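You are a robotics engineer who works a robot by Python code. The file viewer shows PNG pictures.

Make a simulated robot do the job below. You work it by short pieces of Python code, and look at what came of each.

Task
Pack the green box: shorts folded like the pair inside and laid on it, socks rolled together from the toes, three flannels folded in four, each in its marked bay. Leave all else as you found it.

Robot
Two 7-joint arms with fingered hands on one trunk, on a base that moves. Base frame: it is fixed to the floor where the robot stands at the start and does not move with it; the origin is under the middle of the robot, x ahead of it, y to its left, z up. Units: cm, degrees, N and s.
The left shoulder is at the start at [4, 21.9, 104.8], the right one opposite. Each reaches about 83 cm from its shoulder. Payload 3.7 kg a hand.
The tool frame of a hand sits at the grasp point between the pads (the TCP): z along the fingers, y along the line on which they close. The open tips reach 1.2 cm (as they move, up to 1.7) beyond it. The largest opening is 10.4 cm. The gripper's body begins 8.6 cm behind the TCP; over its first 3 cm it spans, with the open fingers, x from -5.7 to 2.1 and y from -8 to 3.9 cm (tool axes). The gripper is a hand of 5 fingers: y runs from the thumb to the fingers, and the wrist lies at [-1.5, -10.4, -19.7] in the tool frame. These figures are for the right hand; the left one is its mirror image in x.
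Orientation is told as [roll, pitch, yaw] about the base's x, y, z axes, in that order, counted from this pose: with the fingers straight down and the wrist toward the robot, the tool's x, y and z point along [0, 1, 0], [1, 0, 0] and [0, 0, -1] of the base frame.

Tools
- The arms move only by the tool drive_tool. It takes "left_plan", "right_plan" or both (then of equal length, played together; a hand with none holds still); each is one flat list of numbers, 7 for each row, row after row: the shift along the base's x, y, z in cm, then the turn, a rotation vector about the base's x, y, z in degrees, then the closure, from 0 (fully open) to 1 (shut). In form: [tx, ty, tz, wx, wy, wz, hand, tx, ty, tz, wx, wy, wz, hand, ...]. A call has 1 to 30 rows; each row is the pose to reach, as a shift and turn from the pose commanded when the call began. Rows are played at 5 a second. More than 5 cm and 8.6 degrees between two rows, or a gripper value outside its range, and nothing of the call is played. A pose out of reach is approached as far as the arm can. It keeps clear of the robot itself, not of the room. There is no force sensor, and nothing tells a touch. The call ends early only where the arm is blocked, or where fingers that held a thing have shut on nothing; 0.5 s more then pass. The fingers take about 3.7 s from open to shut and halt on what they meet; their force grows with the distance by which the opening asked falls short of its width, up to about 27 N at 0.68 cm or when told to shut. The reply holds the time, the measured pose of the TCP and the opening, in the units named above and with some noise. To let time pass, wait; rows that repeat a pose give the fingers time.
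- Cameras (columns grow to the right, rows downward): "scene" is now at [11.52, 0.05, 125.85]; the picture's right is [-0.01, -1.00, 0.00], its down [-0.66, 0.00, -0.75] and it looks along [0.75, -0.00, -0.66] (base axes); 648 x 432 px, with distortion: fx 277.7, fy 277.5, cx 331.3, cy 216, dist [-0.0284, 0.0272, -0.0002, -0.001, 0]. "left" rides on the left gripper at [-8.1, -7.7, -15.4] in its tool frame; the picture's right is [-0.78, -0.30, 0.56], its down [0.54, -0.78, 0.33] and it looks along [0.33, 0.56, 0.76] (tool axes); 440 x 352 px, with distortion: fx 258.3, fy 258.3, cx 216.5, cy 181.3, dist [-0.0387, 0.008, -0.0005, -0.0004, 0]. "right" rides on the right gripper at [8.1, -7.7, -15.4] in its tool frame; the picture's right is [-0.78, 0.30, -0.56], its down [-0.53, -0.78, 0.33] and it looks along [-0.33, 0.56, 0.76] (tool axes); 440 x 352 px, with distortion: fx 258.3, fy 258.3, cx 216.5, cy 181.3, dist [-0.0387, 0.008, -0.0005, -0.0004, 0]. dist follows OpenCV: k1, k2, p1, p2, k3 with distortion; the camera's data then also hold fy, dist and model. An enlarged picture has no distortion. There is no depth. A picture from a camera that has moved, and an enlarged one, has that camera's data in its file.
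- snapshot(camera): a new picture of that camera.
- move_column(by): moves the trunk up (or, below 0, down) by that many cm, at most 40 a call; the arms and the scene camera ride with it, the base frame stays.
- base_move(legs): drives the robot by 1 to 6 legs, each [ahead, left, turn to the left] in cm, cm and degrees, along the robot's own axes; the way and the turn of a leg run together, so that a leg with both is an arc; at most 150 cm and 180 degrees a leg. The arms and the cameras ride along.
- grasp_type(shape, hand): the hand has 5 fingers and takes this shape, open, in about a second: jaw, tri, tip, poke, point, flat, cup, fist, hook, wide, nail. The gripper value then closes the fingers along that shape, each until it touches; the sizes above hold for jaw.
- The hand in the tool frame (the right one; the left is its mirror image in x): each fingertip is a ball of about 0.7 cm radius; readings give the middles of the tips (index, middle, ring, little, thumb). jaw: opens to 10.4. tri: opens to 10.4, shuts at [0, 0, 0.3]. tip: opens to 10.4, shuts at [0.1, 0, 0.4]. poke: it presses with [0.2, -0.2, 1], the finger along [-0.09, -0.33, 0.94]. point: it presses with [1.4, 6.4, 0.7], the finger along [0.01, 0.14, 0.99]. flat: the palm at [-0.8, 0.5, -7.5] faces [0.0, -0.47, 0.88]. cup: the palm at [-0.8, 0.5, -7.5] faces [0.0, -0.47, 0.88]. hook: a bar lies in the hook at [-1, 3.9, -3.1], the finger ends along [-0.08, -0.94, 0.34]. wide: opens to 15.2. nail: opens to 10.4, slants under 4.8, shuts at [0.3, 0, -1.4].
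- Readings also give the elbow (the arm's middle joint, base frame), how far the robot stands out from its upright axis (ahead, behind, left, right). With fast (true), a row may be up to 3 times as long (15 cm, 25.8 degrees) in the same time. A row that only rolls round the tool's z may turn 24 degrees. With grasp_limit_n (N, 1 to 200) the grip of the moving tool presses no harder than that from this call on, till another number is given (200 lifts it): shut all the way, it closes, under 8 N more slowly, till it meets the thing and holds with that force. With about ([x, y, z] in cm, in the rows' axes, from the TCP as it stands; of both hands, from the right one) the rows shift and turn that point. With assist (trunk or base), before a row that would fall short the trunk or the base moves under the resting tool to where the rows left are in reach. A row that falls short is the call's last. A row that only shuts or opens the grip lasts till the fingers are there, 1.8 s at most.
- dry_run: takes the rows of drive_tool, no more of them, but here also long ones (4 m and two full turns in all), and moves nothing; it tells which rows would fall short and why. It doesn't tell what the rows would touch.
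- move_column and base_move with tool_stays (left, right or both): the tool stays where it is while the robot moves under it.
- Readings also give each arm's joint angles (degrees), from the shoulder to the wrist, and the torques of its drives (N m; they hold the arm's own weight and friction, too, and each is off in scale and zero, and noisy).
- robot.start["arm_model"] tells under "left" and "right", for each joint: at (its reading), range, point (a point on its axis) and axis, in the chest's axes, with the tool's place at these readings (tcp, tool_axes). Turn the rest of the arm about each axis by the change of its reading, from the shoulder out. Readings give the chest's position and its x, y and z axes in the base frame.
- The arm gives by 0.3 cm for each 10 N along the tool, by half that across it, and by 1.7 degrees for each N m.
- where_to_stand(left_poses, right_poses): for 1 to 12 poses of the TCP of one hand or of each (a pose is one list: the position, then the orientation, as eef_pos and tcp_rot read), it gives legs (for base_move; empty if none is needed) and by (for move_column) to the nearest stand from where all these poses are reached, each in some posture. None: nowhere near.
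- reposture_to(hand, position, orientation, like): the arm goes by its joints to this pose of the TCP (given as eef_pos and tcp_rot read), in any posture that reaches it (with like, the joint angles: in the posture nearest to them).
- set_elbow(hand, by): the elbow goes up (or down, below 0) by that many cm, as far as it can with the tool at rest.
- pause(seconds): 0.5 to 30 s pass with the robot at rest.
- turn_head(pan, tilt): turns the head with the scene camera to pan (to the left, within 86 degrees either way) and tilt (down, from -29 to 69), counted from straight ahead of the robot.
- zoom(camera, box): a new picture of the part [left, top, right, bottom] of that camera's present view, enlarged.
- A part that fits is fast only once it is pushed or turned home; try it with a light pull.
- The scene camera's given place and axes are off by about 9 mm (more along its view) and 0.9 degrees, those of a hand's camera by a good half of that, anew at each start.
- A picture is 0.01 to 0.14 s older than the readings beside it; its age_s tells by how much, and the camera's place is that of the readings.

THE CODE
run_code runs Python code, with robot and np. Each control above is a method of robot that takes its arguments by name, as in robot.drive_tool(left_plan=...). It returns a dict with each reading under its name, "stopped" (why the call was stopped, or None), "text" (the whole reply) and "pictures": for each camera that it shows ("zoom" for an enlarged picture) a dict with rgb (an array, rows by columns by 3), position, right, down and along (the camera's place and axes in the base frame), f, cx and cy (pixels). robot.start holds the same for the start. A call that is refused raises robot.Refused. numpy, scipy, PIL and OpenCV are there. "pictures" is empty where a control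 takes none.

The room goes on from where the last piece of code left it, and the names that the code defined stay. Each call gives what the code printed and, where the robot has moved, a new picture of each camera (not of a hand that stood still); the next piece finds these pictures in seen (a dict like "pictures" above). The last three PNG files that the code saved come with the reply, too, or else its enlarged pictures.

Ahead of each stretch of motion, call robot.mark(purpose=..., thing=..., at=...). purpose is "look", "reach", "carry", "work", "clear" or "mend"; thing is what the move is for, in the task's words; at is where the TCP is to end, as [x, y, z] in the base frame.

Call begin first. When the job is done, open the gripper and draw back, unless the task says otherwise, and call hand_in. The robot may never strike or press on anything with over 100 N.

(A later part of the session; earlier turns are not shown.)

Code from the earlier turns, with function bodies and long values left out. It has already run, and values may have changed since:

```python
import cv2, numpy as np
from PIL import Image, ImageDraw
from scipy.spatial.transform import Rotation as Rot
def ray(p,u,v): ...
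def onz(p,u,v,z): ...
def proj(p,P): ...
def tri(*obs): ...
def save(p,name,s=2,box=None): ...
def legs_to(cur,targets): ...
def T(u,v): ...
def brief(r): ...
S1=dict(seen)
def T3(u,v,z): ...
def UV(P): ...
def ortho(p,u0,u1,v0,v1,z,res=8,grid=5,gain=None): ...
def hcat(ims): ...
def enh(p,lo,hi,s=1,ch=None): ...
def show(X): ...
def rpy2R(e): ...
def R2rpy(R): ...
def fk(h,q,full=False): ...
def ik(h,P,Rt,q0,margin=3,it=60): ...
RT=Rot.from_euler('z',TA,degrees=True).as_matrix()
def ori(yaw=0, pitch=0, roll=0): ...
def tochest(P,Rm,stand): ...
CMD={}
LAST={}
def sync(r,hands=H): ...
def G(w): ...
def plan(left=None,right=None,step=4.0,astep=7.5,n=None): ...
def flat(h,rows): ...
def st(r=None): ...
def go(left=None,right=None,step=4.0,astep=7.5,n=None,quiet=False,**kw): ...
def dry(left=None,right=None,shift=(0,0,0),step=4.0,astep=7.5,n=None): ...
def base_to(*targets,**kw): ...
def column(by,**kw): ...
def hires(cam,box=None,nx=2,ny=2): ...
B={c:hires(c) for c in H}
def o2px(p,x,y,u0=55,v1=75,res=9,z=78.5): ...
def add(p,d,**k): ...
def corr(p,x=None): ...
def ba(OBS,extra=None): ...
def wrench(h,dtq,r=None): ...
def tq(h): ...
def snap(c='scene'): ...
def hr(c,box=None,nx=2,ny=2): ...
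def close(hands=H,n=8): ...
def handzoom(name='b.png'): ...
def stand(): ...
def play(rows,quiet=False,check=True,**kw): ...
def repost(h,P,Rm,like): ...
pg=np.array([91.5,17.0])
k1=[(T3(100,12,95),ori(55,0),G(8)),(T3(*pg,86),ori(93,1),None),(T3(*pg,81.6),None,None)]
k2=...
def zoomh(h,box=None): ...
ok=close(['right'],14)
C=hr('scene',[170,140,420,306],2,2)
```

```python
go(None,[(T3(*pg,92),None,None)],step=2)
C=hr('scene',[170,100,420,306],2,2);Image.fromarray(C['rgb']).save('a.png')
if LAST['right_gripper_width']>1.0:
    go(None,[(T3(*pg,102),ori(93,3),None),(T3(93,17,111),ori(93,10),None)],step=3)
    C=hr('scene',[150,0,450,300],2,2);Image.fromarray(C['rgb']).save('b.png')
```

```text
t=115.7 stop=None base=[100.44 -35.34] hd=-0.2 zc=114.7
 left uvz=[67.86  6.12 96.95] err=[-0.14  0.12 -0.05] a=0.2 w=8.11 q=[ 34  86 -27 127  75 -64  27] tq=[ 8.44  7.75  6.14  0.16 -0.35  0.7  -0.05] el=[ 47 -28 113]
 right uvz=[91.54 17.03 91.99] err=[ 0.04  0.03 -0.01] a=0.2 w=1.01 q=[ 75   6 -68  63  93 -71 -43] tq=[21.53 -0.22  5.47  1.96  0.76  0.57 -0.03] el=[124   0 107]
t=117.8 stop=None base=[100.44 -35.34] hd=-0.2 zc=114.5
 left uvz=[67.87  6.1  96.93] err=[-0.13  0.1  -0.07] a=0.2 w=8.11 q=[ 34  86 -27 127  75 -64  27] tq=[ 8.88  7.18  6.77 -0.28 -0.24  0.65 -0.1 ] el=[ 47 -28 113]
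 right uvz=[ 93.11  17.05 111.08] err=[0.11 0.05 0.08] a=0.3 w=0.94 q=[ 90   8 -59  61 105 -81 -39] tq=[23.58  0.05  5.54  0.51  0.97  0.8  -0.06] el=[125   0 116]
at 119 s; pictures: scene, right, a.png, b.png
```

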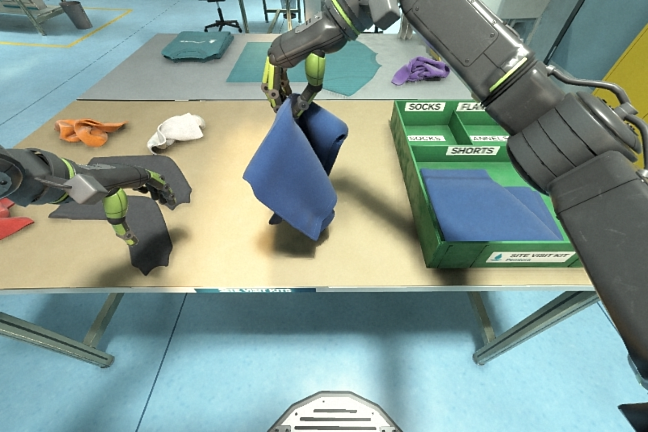

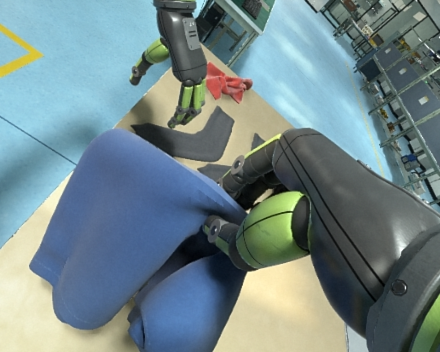

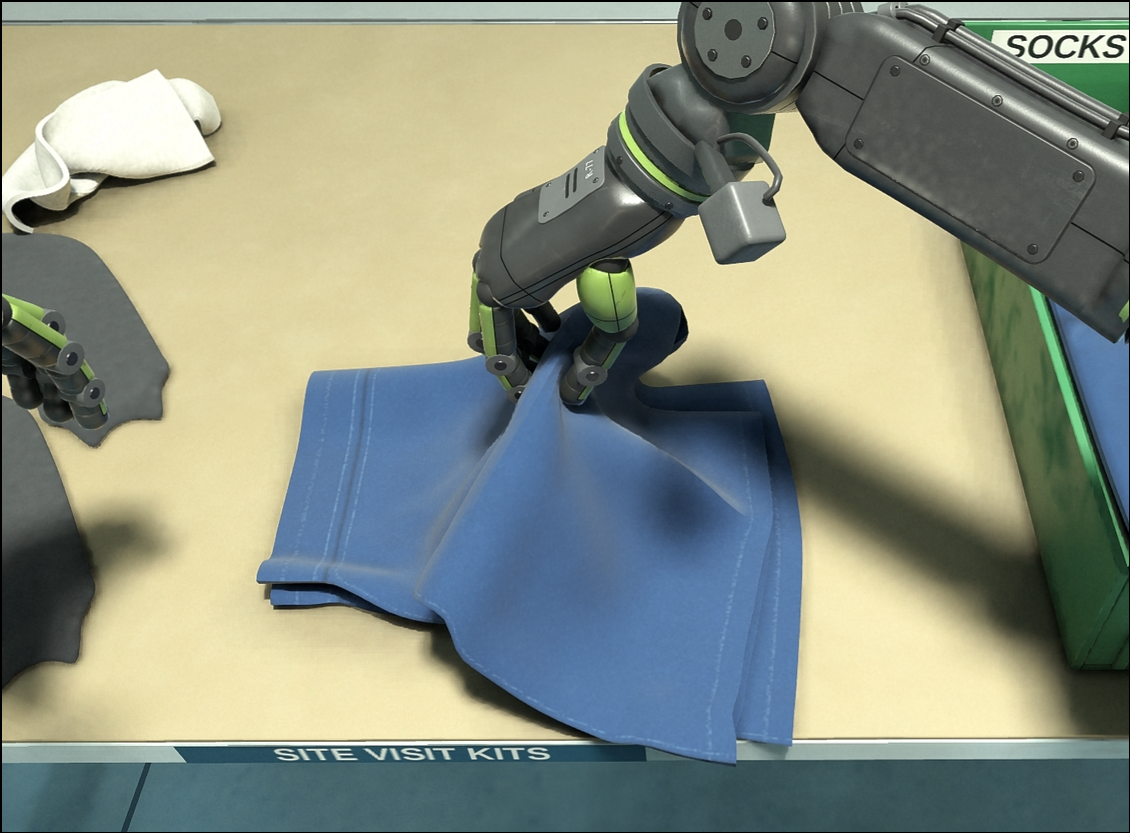

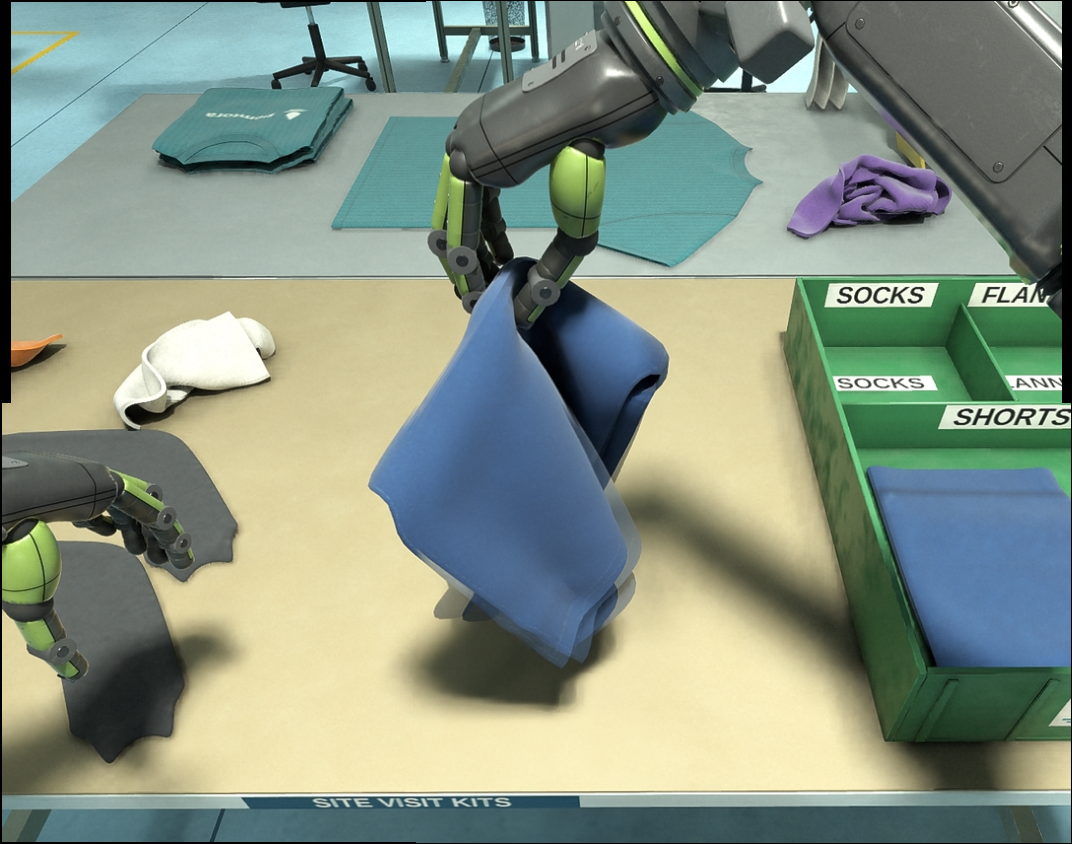

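```python
robot.mark(purpose='carry',thing='shorts',at=list(T3(98,30,111)))
go(None,[(T3(96,24,111),ori(50,12),None),(T3(98,30,111),ori(0,12),None)],step=3,astep=7)
robot.pause(seconds=0.5)
C=hr('scene',[200,0,480,250],2,2);Image.fromarray(C['rgb']).save('a.png')
Cl=hr('left',[180,0,440,200],2,1);Cr=snap('right')
hcat([Image.fromarray(Cl['rgb']),Image.fromarray(Cr['rgb'])]).save('b.png')
```

```text
t=123.3 stop=None base=[100.44 -35.34] hd=-0.3 zc=114.7
 left uvz=[67.87  6.12 96.95] err=[-0.13  0.12 -0.05] a=0.2 w=8.11 q=[ 34  86 -27 127  75 -64  27] tq=[ 8.6   7.35  6.44  0.17 -0.38  0.69 -0.01] el=[ 47 -28 113]
 right uvz=[ 98.1   30.11 110.98] err=[ 0.1   0.11 -0.02] a=0.2 w=0.78 q=[ 99   5 -78  65  50 -80  59] tq=[23.9   1.76  4.97 -0.74 -1.29  0.67 -0.02] el=[124   0 120]
at 126 s; pictures: scene, right, a.png, b.png
```

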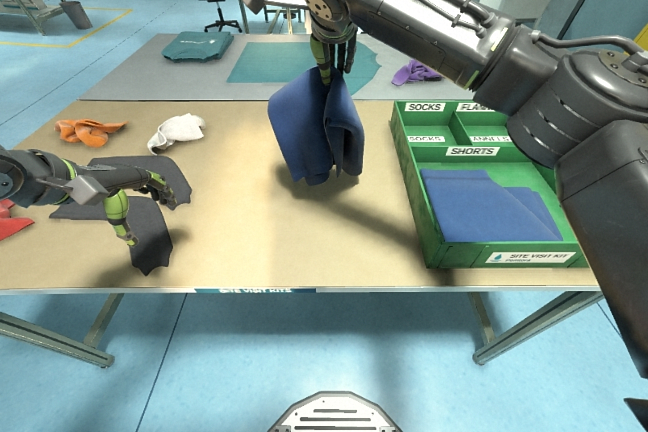

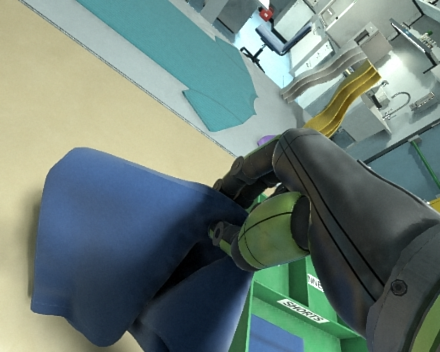

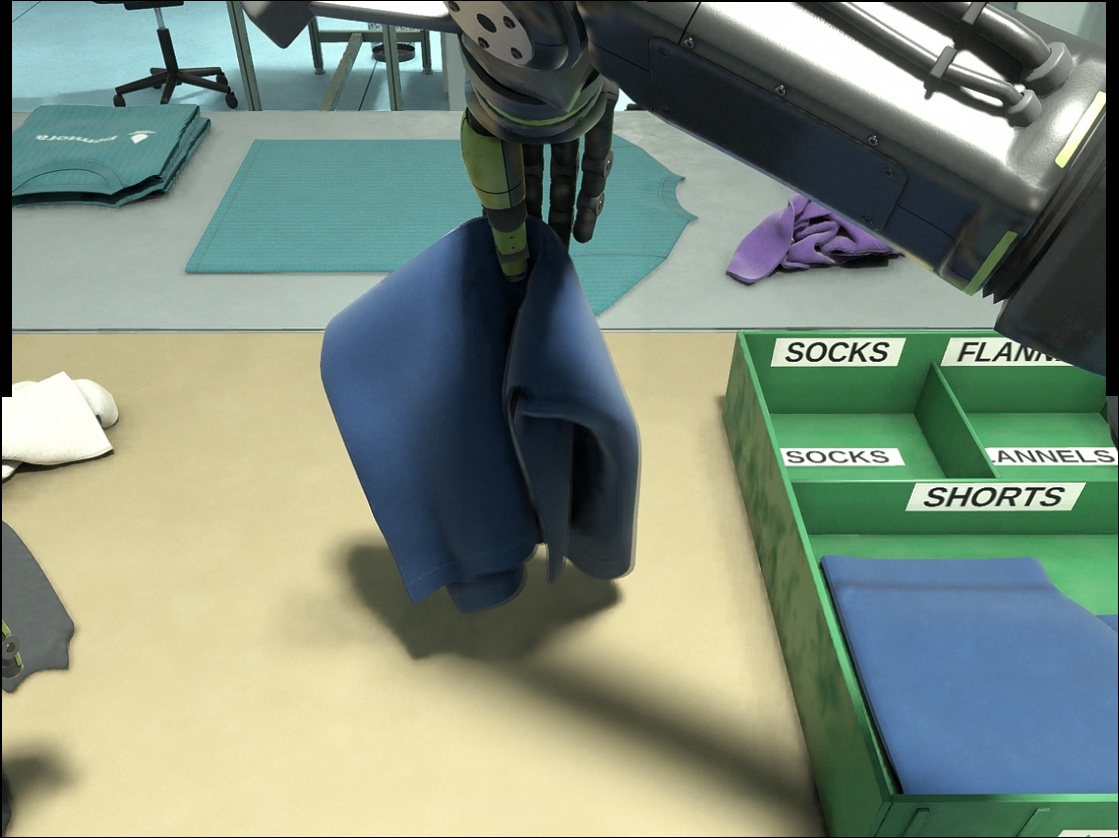

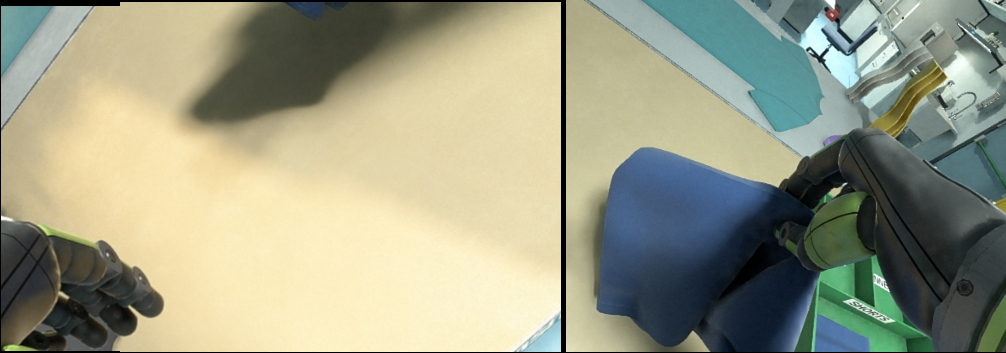

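```python
Cr=hr('right',[0,110,290,352],2,2)
Image.fromarray(np.clip(Cr['rgb']*1.5,0,255).astype(np.uint8)).save('b.png')
C=hr('scene',[250,50,390,200],2,2);Image.fromarray(np.clip(C['rgb']*1.5,0,255).astype(np.uint8)).save('a.png')
print(C['rgb'].shape,Cr['rgb'].shape,LAST['right_fingertips'])
```

```text
(820, 1009, 3) (678, 830, 3) [[0.8, 1.32, 0.41], [-1.1, 1.56, 0.48], [-2.83, 1.02, 0.11], [-4.22, 0.8, -1.24], [-0.19, -0.43, -0.11]]
at 126 s; pictures: b.png, a.png
```

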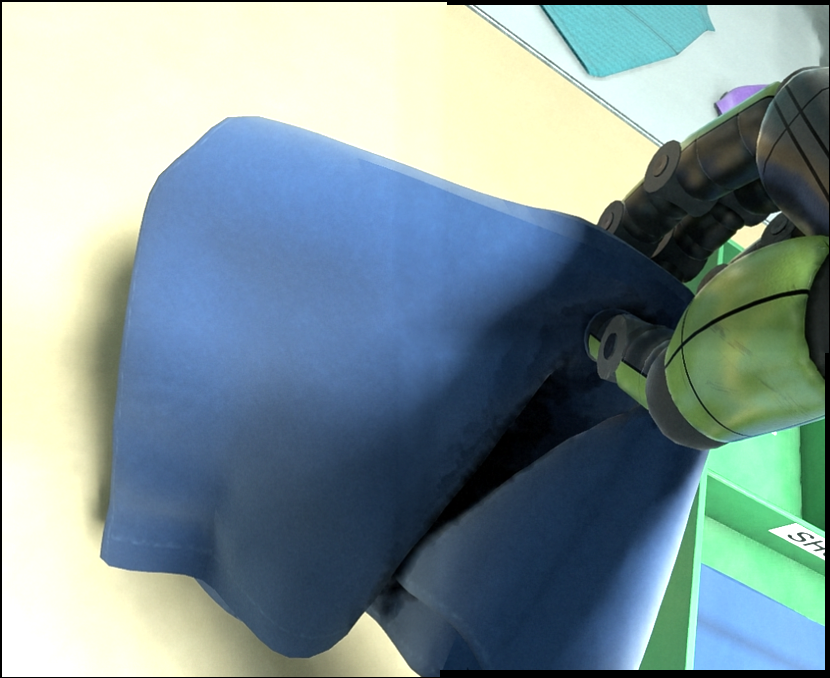

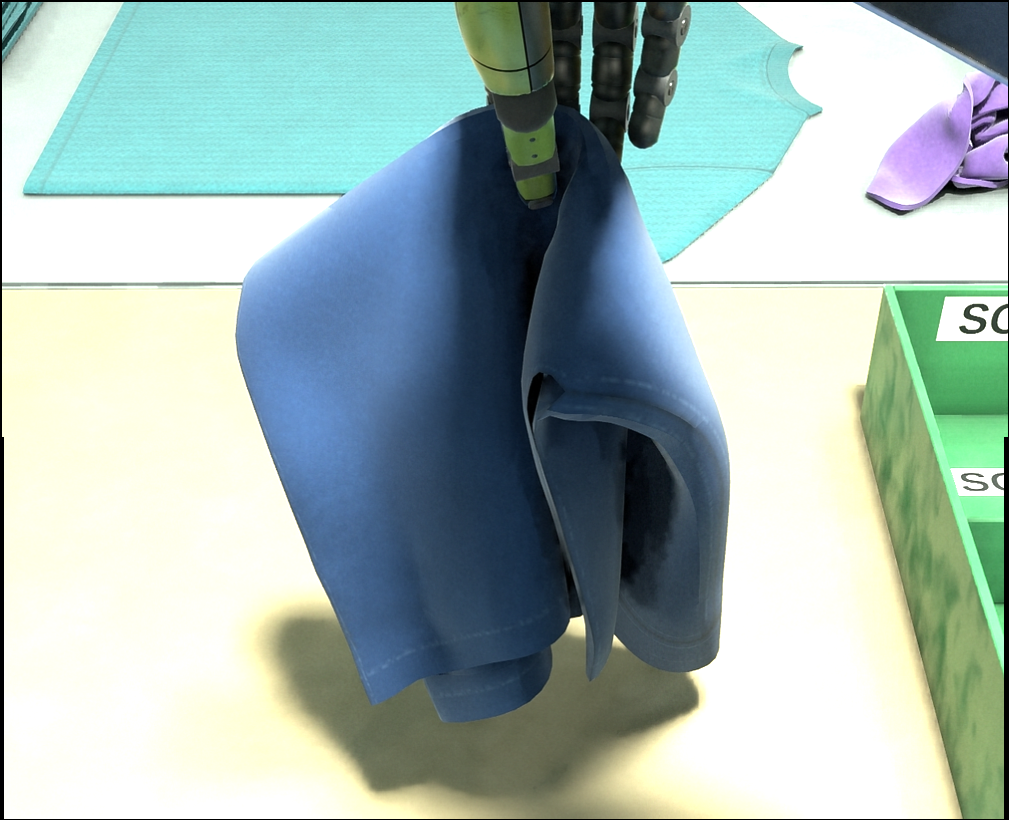

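```python
show(tri((C,247,272),(Cr,232,119)))
show(tri((C,237,340),(Cr,155,183)))
show(tri((C,372,703),(Cr,103,558)))
show(tri((C,480,108),(Cr,570,215)))
for v in (18,20,22,24): 
    o,d=ray(C,550,390);t=(v-UV(o)[1])/(UV(o+d)[1]-UV(o)[1]);X=o+t*d;print(UV(X),X[2],np.linalg.norm(X-CMD['right'][0]))
```

```text
[86.56 33.62] 105.78 [0.17, 0.17]
[85.96 31.66] 103.76 [0.05, 0.05]
[90.89 24.93] 89.15 [0.16, 0.16]
[96.18 32.18] 112.4 [0.63, 0.63]
[99.4 18. ] 109.51491267227465 12.171841721247004
[99.37 20.  ] 108.3291076292215 10.440775886133824
[99.34 22.  ] 107.14330258616835 8.982176704821898
[99.32 24.  ] 105.95749754311518 7.947504177010798
at 126 s; pictures: none, as the robot has not moved
```

```python
robot.mark(purpose='reach',thing='shorts',at=list(T3(90.6,33.5,104.7)))
Rl=ori(-12,0,-48);Pg=T3(90.6,33.4,104.7)
go([(T3(74,24,107),ori(-14,0,-30),G(9)),(Pg-Rl[:,2]*8,Rl,None)],None,step=4.5)
Cl=hr('left',[100,40,400,330],2,2);Image.fromarray(np.clip(Cl['rgb']*1.3,0,255).astype(np.uint8)).save('a.png')
print(proj(Cl,[T3(86.56,33.62,105.78),Pg]))
```

```text
t=128.9 stop=None base=[100.44 -35.34] hd=-0.3 zc=114.7
 left uvz=[ 84.75  34.68 109.98] err=[-0.04  0.04 -0.07] a=0.1 w=9.01 q=[ 84  19 -30  31  82 -77   7] tq=[22.53 -0.06  3.22  4.91  0.88  0.56 -0.17] el=[ 70  -1 114]
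 right uvz=[ 98.06  30.1  110.96] err=[ 0.06  0.1  -0.04] a=0.1 w=0.78 q=[ 99   5 -78  65  50 -80  59] tq=[23.63  0.68  5.25 -0.79 -1.32  0.61  0.02] el=[124   0 120]
[[342.38 501.6 ]
 [417.2  478.21]]
at 130 s; pictures: scene, left, a.png
```

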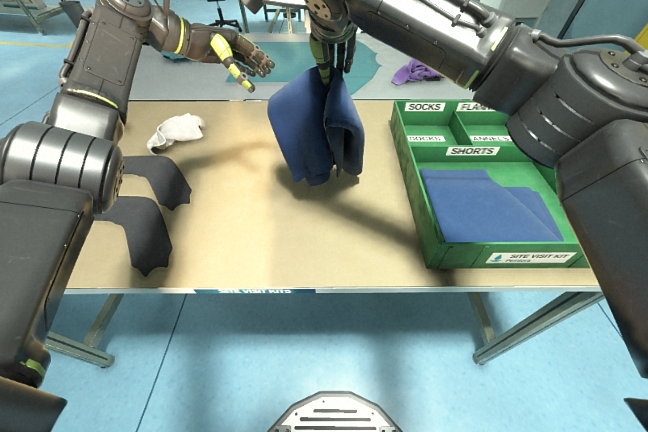

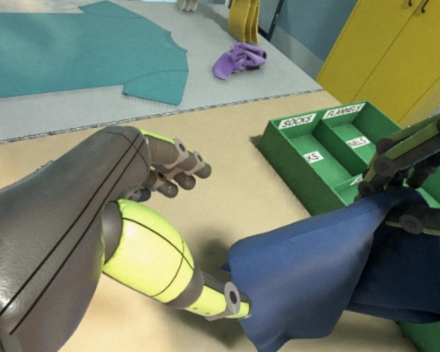

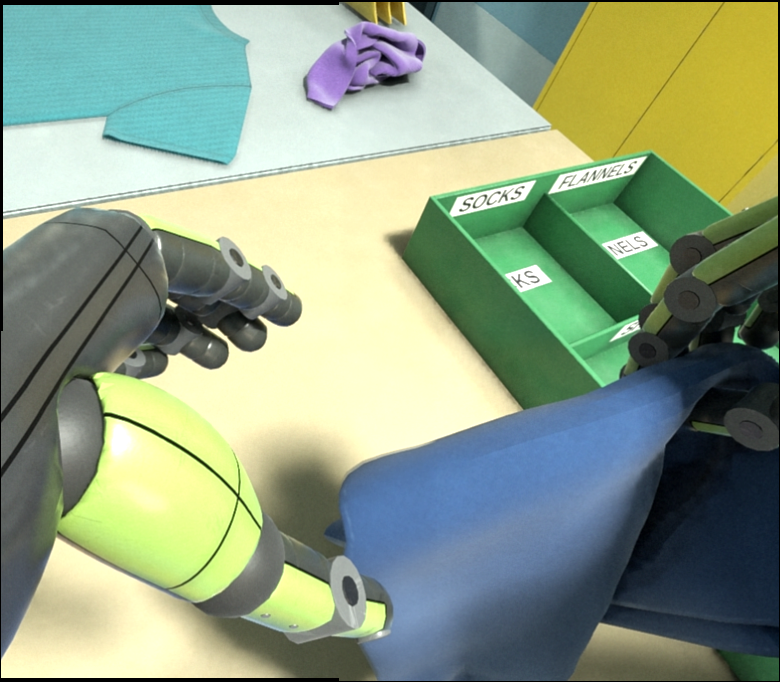

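```python
Pg=T3(90.8,33.2,104.3)
go([(Pg,None,None)],None,step=2.5)
ok=close(['left'],15);print(ok,LAST['left_fingertips'])
Cr=snap('right');Cl=snap('left')
C=hr('scene',[220,20,420,200],2,2);Image.fromarray(np.clip(C['rgb']*1.3,0,255).astype(np.uint8)).save('a.png')
```

```text
t=134.0 stop=None base=[100.44 -35.34] hd=-0.2 zc=114.8
 left uvz=[ 90.71  33.24 104.33] err=[-0.09  0.04  0.03] a=0.1 w=9.01 q=[ 72  20 -34  49  81 -69  16] tq=[21.46 -0.22  4.29  4.83  0.66  0.68 -0.14] el=[ 69  -2 107]
 right uvz=[ 98.08  30.11 110.95] err=[ 0.08  0.11 -0.05] a=0.1 w=0.78 q=[100   5 -79  65  51 -80  60] tq=[24.29  0.88  5.25 -0.85 -1.39  0.56  0.03] el=[124   0 121]
t=139.1 stop=None base=[100.44 -35.34] hd=-0.2 zc=114.8
 left uvz=[ 90.71  33.23 104.32] err=[-0.09  0.03  0.02] a=0.1 w=0.82 q=[ 72  20 -34  49  81 -69  16] tq=[21.27  0.27  4.02  4.85  0.65  0.75 -0.12] el=[ 69  -2 107]
 right uvz=[ 98.07  30.11 110.95] err=[ 0.07  0.11 -0.05] a=0.1 w=0.78 q=[100   5 -79  65  51 -80  60] tq=[23.82  1.07  5.43 -0.9  -1.34  0.52  0.03] el=[124   0 121]
True [[-0.36, 1.56, 0.47], [1.03, 1.0, 0.3], [2.66, 0.73, 0.0], [4.2, 1.02, -1.24], [-0.34, -0.22, -0.02]]
at 140 s; pictures: scene, left, a.png
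```

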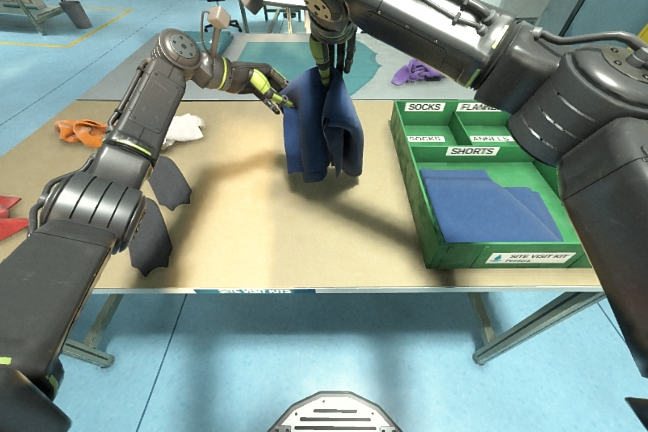

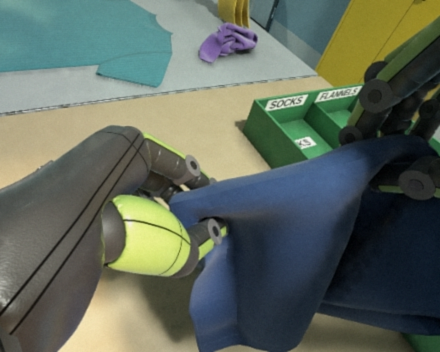

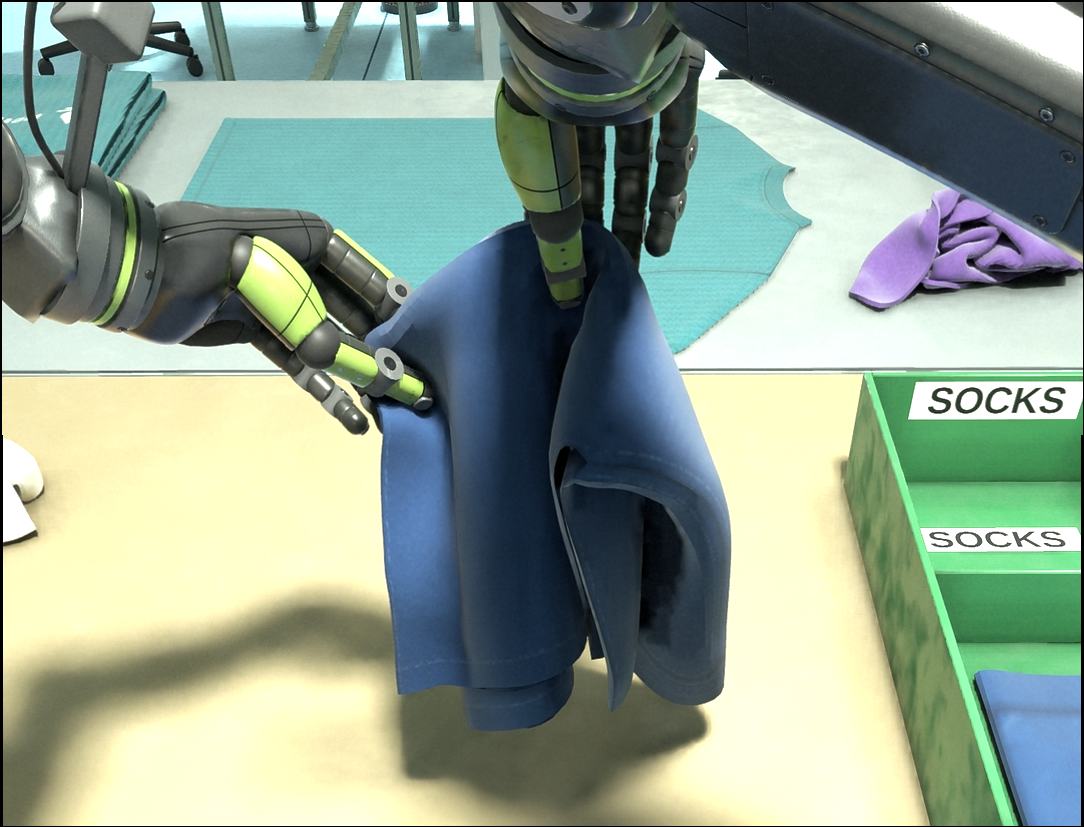

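```python
robot.mark(purpose='work',thing='shorts',at=list(T3(98,22,112)))
go([(T3(88.6,28,107.8),ori(-18,3,-33),None),(T3(87.6,22,111.5),ori(-22,6,-18),None)],[(T3(98,26,111.5),ori(25,10),None),(T3(98,22,112),ori(50,8),None)],step=2.5,astep=6)
robot.pause(seconds=0.5)
C=hr('scene',[200,20,450,250],2,2);Image.fromarray(np.clip(C['rgb']*1.3,0,255).astype(np.uint8)).save('a.png')
```

```text
t=143.0 stop=None base=[100.44 -35.34] hd=-0.2 zc=114.7
 left uvz=[ 87.52  22.06 111.47] err=[-0.08  0.06 -0.03] a=0.3 w=0.27 q=[ 76  34 -39  89  73 -85  26] tq=[18.29 -0.03  5.91  1.81  0.04  0.99 -0.05] el=[ 62  -4 110]
 right uvz=[ 98.06  22.09 112.09] err=[0.06 0.09 0.09] a=0.4 w=0.74 q=[ 94  18 -66  78  82 -71   9] tq=[22.    0.28  5.99 -0.62 -0.12  0.85 -0.09] el=[131  -1 118]
at 145 s; pictures: scene, right, left, a.png
```

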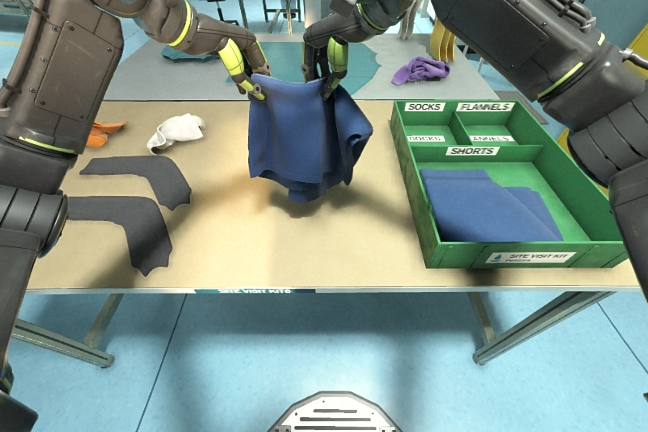

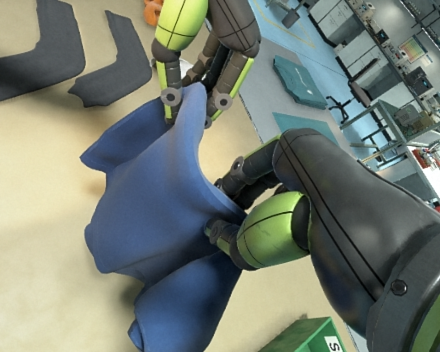

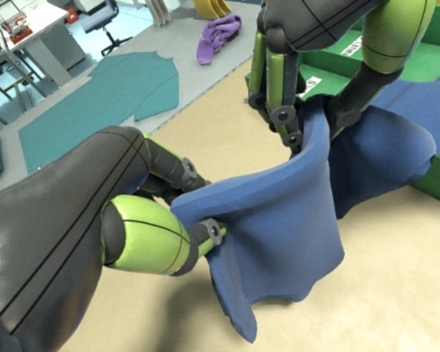

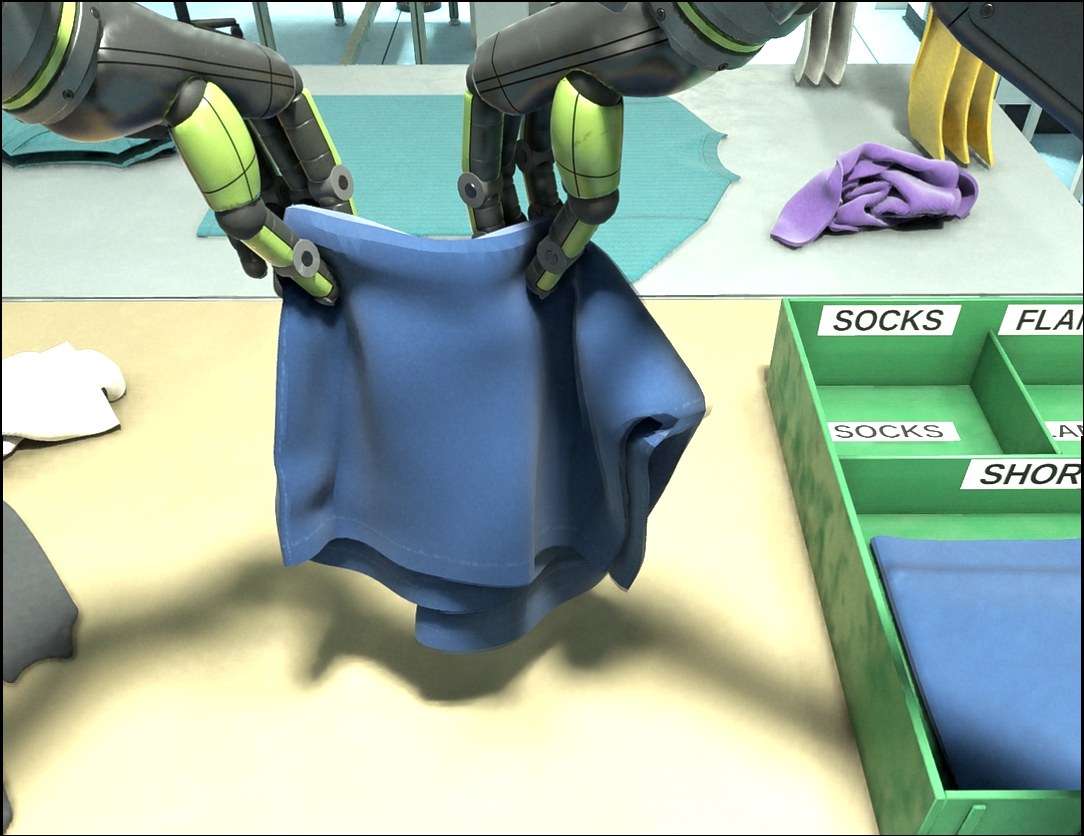

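```python
Bx=hr('scene',[380,90,648,280],2,2)
ortho(Bx,115,170,0,72,89.4,res=9).save('a.png')
hcat([ortho(corr(B['scene']),115,170,0,72,89.4,res=9),ortho(corr(dict(S1['right'],cam='right')),115,170,0,72,89.4,res=9),ortho(Bx,115,170,0,72,80.8,res=9)]).save('b.png')
```

```text
at 148 s; pictures: a.png, b.png
```

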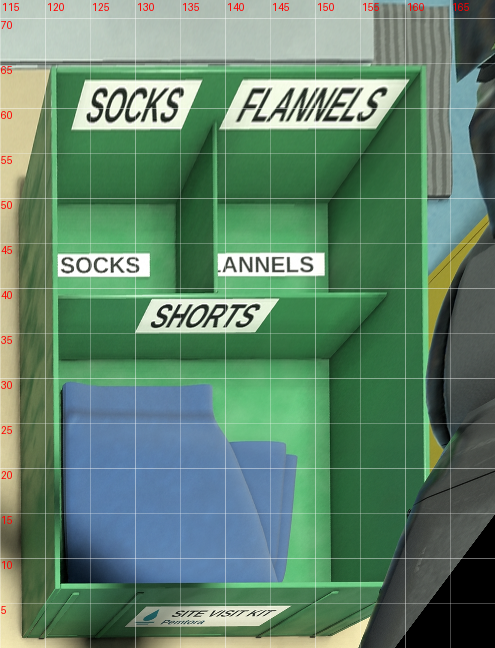

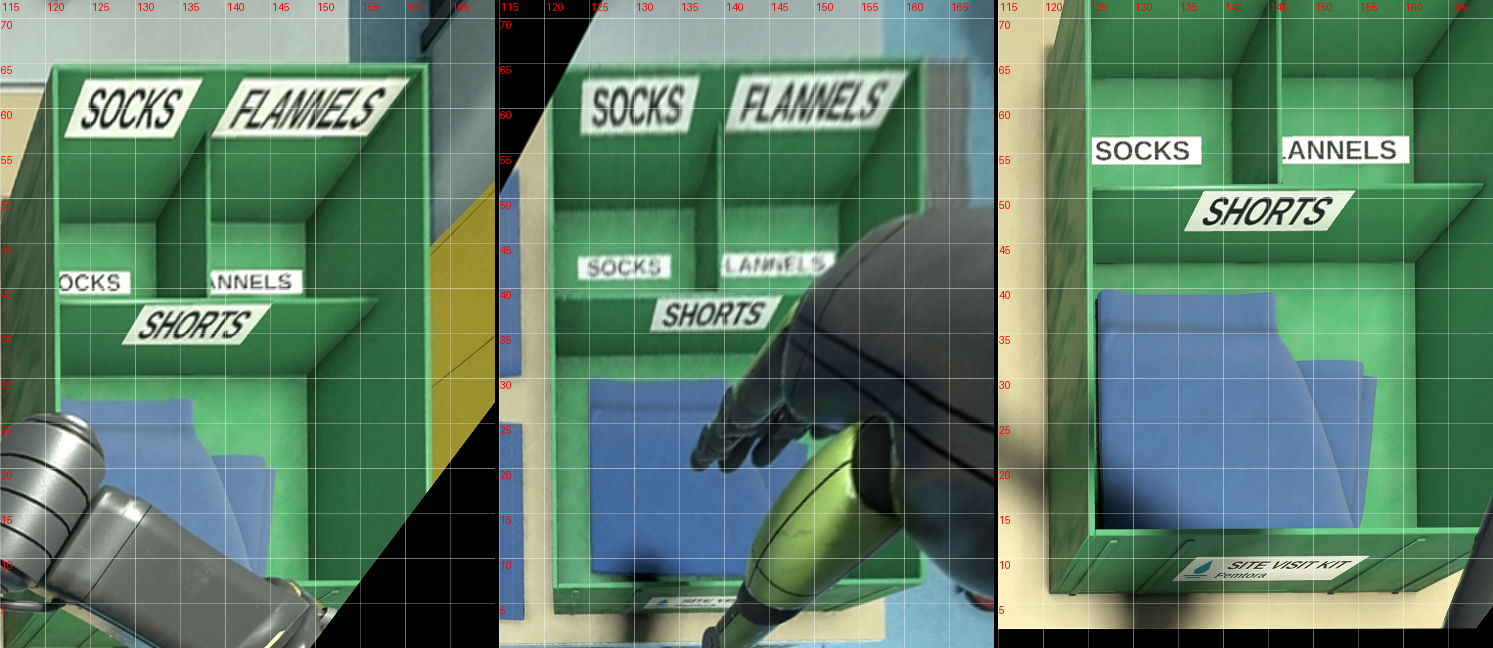

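```python
robot.mark(purpose='carry',thing='shorts',at=list(T3(140.5,15.5,90)))
def Ru(a): return Rot.from_rotvec(np.radians(a)*RT[:,0]).as_matrix()
def Rv(a): return Rot.from_rotvec(np.radians(a)*RT[:,1]).as_matrix()
def Rz(a): return Rot.from_euler('z',a,degrees=True).as_matrix()
column(7);base_to((142,-33,0));st()
RL,RR=CMD['left'][1].copy(),CMD['right'][1].copy()
def pair(u,v,z,a): return (T3(u-10.6,v,z-0.4),Ru(a)@RL,None),(T3(u,v,z),Ru(a)@RR,None)
ks=[pair(148,35,115,0),pair(148,35.5,110,0),pair(145,27,101,10),pair(141,16,90.5,22)]
dry([k[0] for k in ks],[k[1] for k in ks],step=3)
```

```text
t=152.4 stop=None base=[142.93 -32.98] hd=-0.2 zc=121.7
 left uvz=[129.98  24.32 118.49] err=[0. 0. 0.] a=0.0 w=0.27 q=[ 76  35 -40  89  73 -85  26] tq=[18.69  1.05  5.95  2.03 -0.02  1.08 -0.08] el=[104  -2 117]
 right uvz=[140.54  24.33 119.04] err=[0. 0. 0.] a=0.0 w=0.74 q=[ 95  19 -67  78  82 -70  10] tq=[22.   -0.08  5.9  -0.55 -0.19  0.9  -0.01] el=[174   1 125]
18 rows: every row is in reach
left fingertips at the last pose, as now bent (base frame): [[182.0, -6.1, 90.4], [179.9, -6.2, 89.9], [178.5, -5.3, 89.8], [176.9, -4.5, 90.8], [180.7, -7.5, 90.1]]
right fingertips at the last pose, as now bent (base frame): [[189.4, -8.0, 90.4], [190.7, -6.8, 91.0], [192.5, -6.4, 91.5], [193.6, -6.1, 93.1], [191.1, -9.0, 90.4]]
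at 153 s; pictures: scene, right, left
```

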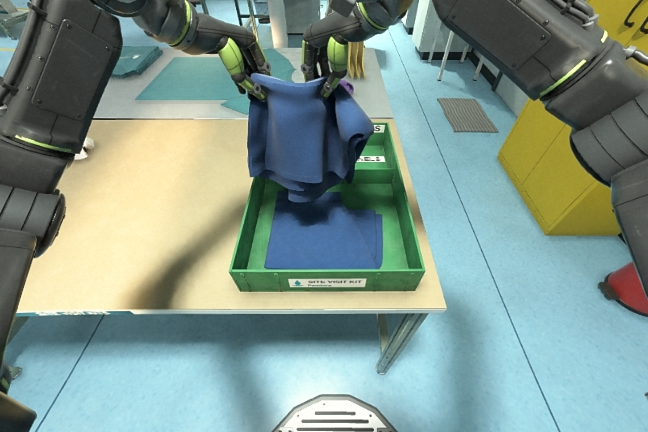

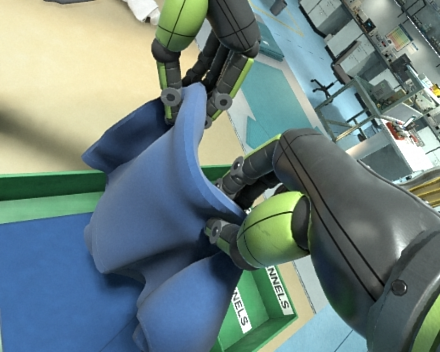

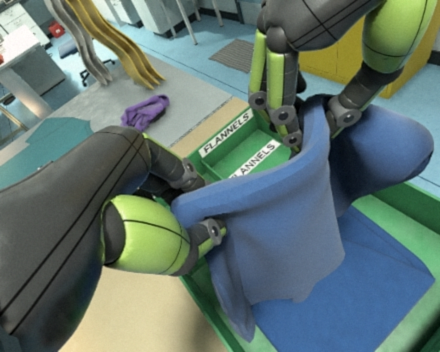

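```python
ks=[pair(148,33,114,0),pair(148.5,34.5,110,0),pair(145,26,100.5,10)]
go([k[0] for k in ks],[k[1] for k in ks],step=2.5)
C=hr('scene',[210,60,440,290],2,2);Image.fromarray(np.clip(C['rgb']*1.3,0,255).astype(np.uint8)).save('a.png')
```

```text
t=158.9 stop=None base=[142.93 -32.98] hd=-0.2 zc=121.7
 left uvz=[134.43  25.9  100.06] err=[ 0.03 -0.1  -0.04] a=0.2 w=0.20 q=[ 52  35 -47  97  53 -57  26] tq=[17.45  1.95  6.38  4.25 -0.14  1.07  0.03] el=[104  -7 106]
 right uvz=[144.96  25.97 100.63] err=[-0.04 -0.03  0.13] a=0.3 w=0.70 q=[ 72  30 -72  92  60 -48   9] tq=[20.6   0.78  6.09  1.51 -0.29  0.77 -0.03] el=[180  -2 114]
at 160 s; pictures: scene, right, left, a.png
```

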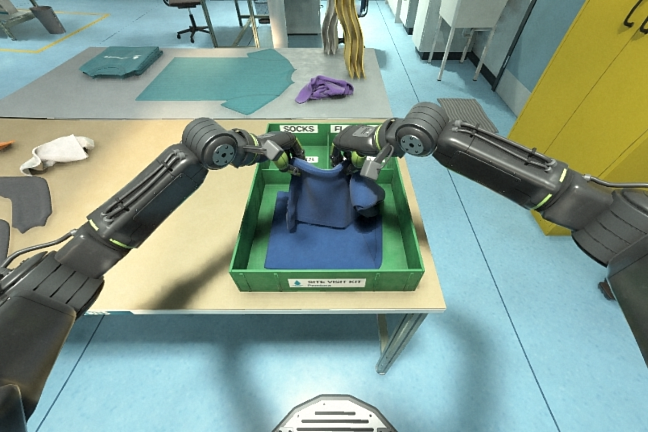

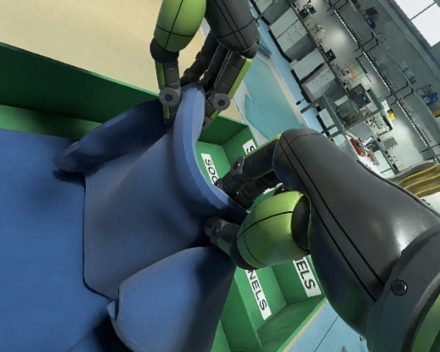

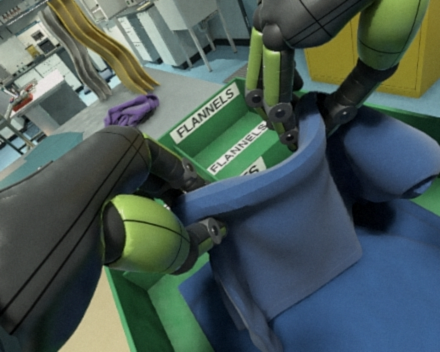

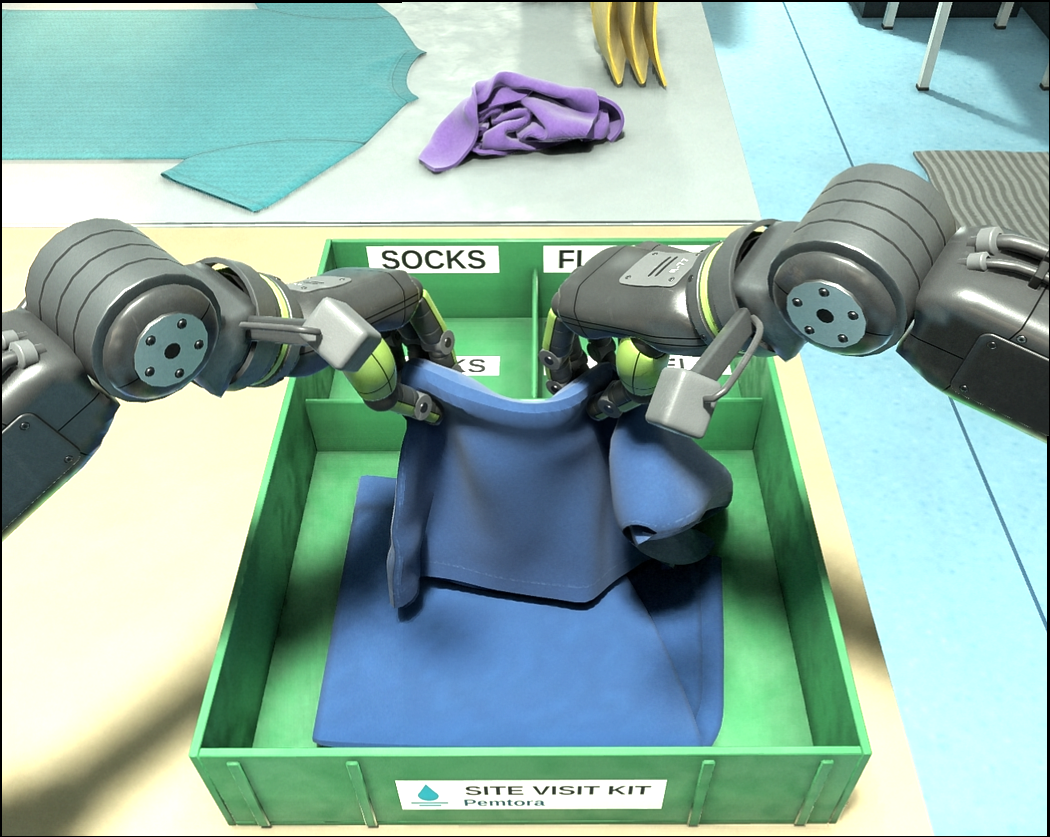

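```python
kl=[(T3(132.5,20,97),Ru(14)@RL,None),(T3(130,16,92.5),Ru(18)@RL,None)]
kr=[(T3(143,20.5,97),Ru(12)@Rz(22)@RR,None),(T3(140.8,17,92.5),Ru(12)@Rz(35)@RR,None)]
go(kl,kr,step=2.0,astep=6)
C=hr('scene',[210,90,440,290],2,2);Image.fromarray(np.clip(C['rgb']*1.3,0,255).astype(np.uint8)).save('a.png')
```

```text
t=161.8 stop=None base=[142.93 -32.98] hd=-0.2 zc=121.7
 left uvz=[130.01  15.87  92.46] err=[ 0.01 -0.13 -0.04] a=0.1 w=0.20 q=[ 26  51 -42 118  35 -40  34] tq=[12.6   4.74  6.45  3.59 -0.53  0.93 -0.12] el=[ 98 -18 103]
 right uvz=[140.71  16.9   92.61] err=[-0.09 -0.1   0.11] a=0.2 w=0.66 q=[ 67  29 -78  93  83 -45 -34] tq=[18.21  0.75  5.39  1.11  0.18  0.34 -0.03] el=[179  -2 111]
at 162 s; pictures: scene, right, left, a.png
```

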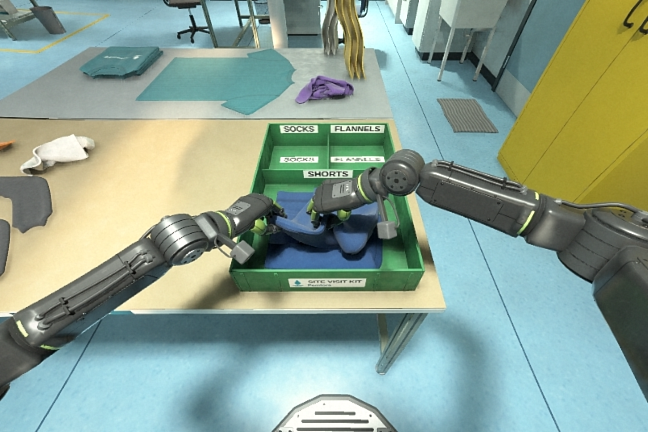

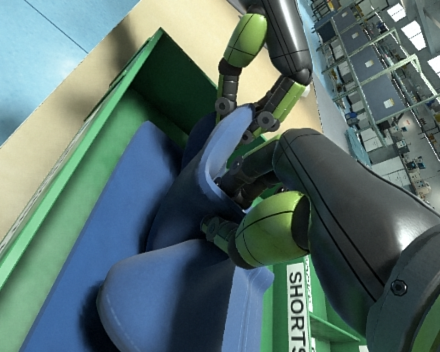

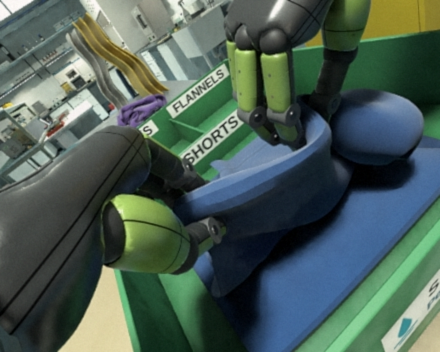

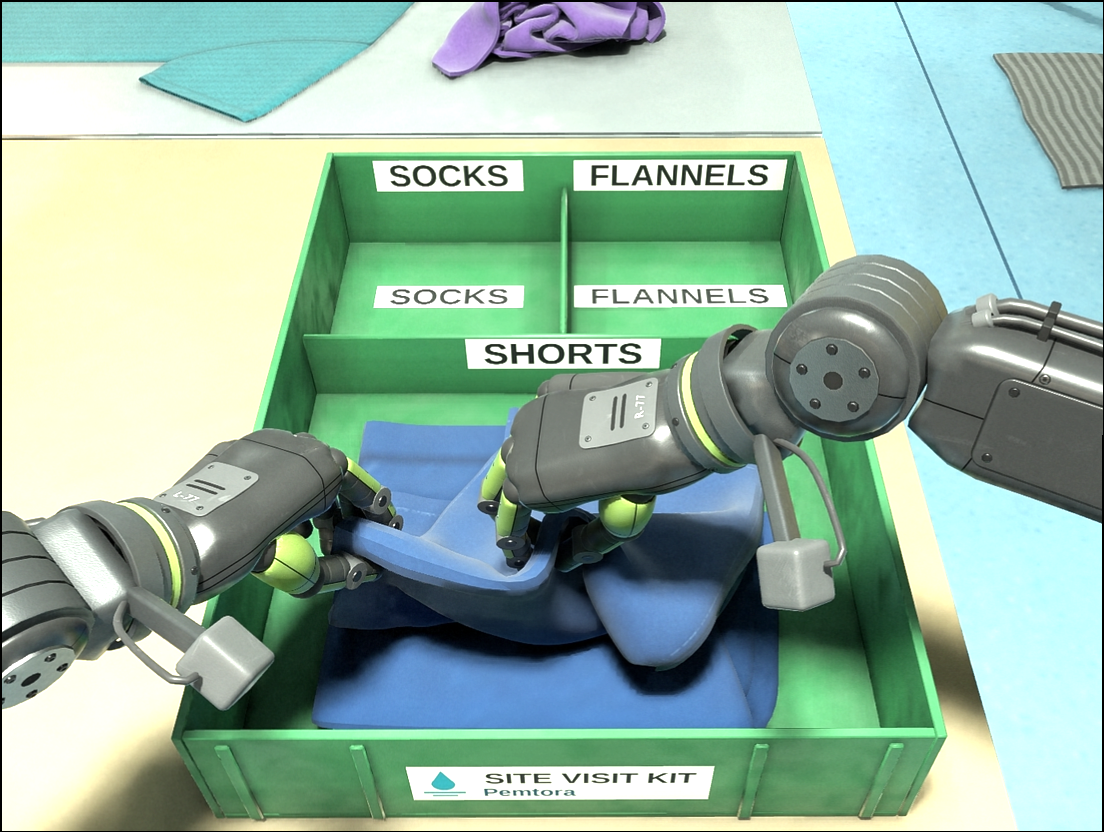

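```python
robot.mark(purpose='mend',thing='shorts',at=list(T3(149,15,88)))
Rr=CMD['right'][1]
go(None,[(None,None,G(5.5)),(T3(143,16,98),Rz(-10)@Rr,G(7)),(T3(151,13,102),ori(45,5),G(8))],n=[10,0,0],step=3)
C=hr('scene',[230,150,440,300],2,2);Image.fromarray(np.clip(C['rgb']*1.5,0,255).astype(np.uint8)).save('a.png')
Cr=hr('right',[0,60,330,352],2,2);Image.fromarray(np.clip(Cr['rgb']*1.5,0,255).astype(np.uint8)).save('b.png')
```

```text
t=167.4 stop=None base=[142.93 -32.98] hd=-0.2 zc=121.7
 left uvz=[130.02  15.93  92.47] err=[ 0.02 -0.07 -0.03] a=0.1 w=0.20 q=[ 26  51 -42 118  35 -40  34] tq=[11.63  4.16  6.2   4.54 -0.34  1.07 -0.02] el=[ 98 -18 103]
 right uvz=[150.94  13.02 102.01] err=[-0.06  0.02  0.01] a=0.2 w=7.96 q=[ 74  47 -72 119  65 -62  27] tq=[16.51  1.78  5.44  0.21 -0.36  0.62 -0.08] el=[187  -7 116]
at 167 s; pictures: scene, right, a.png, b.png
```

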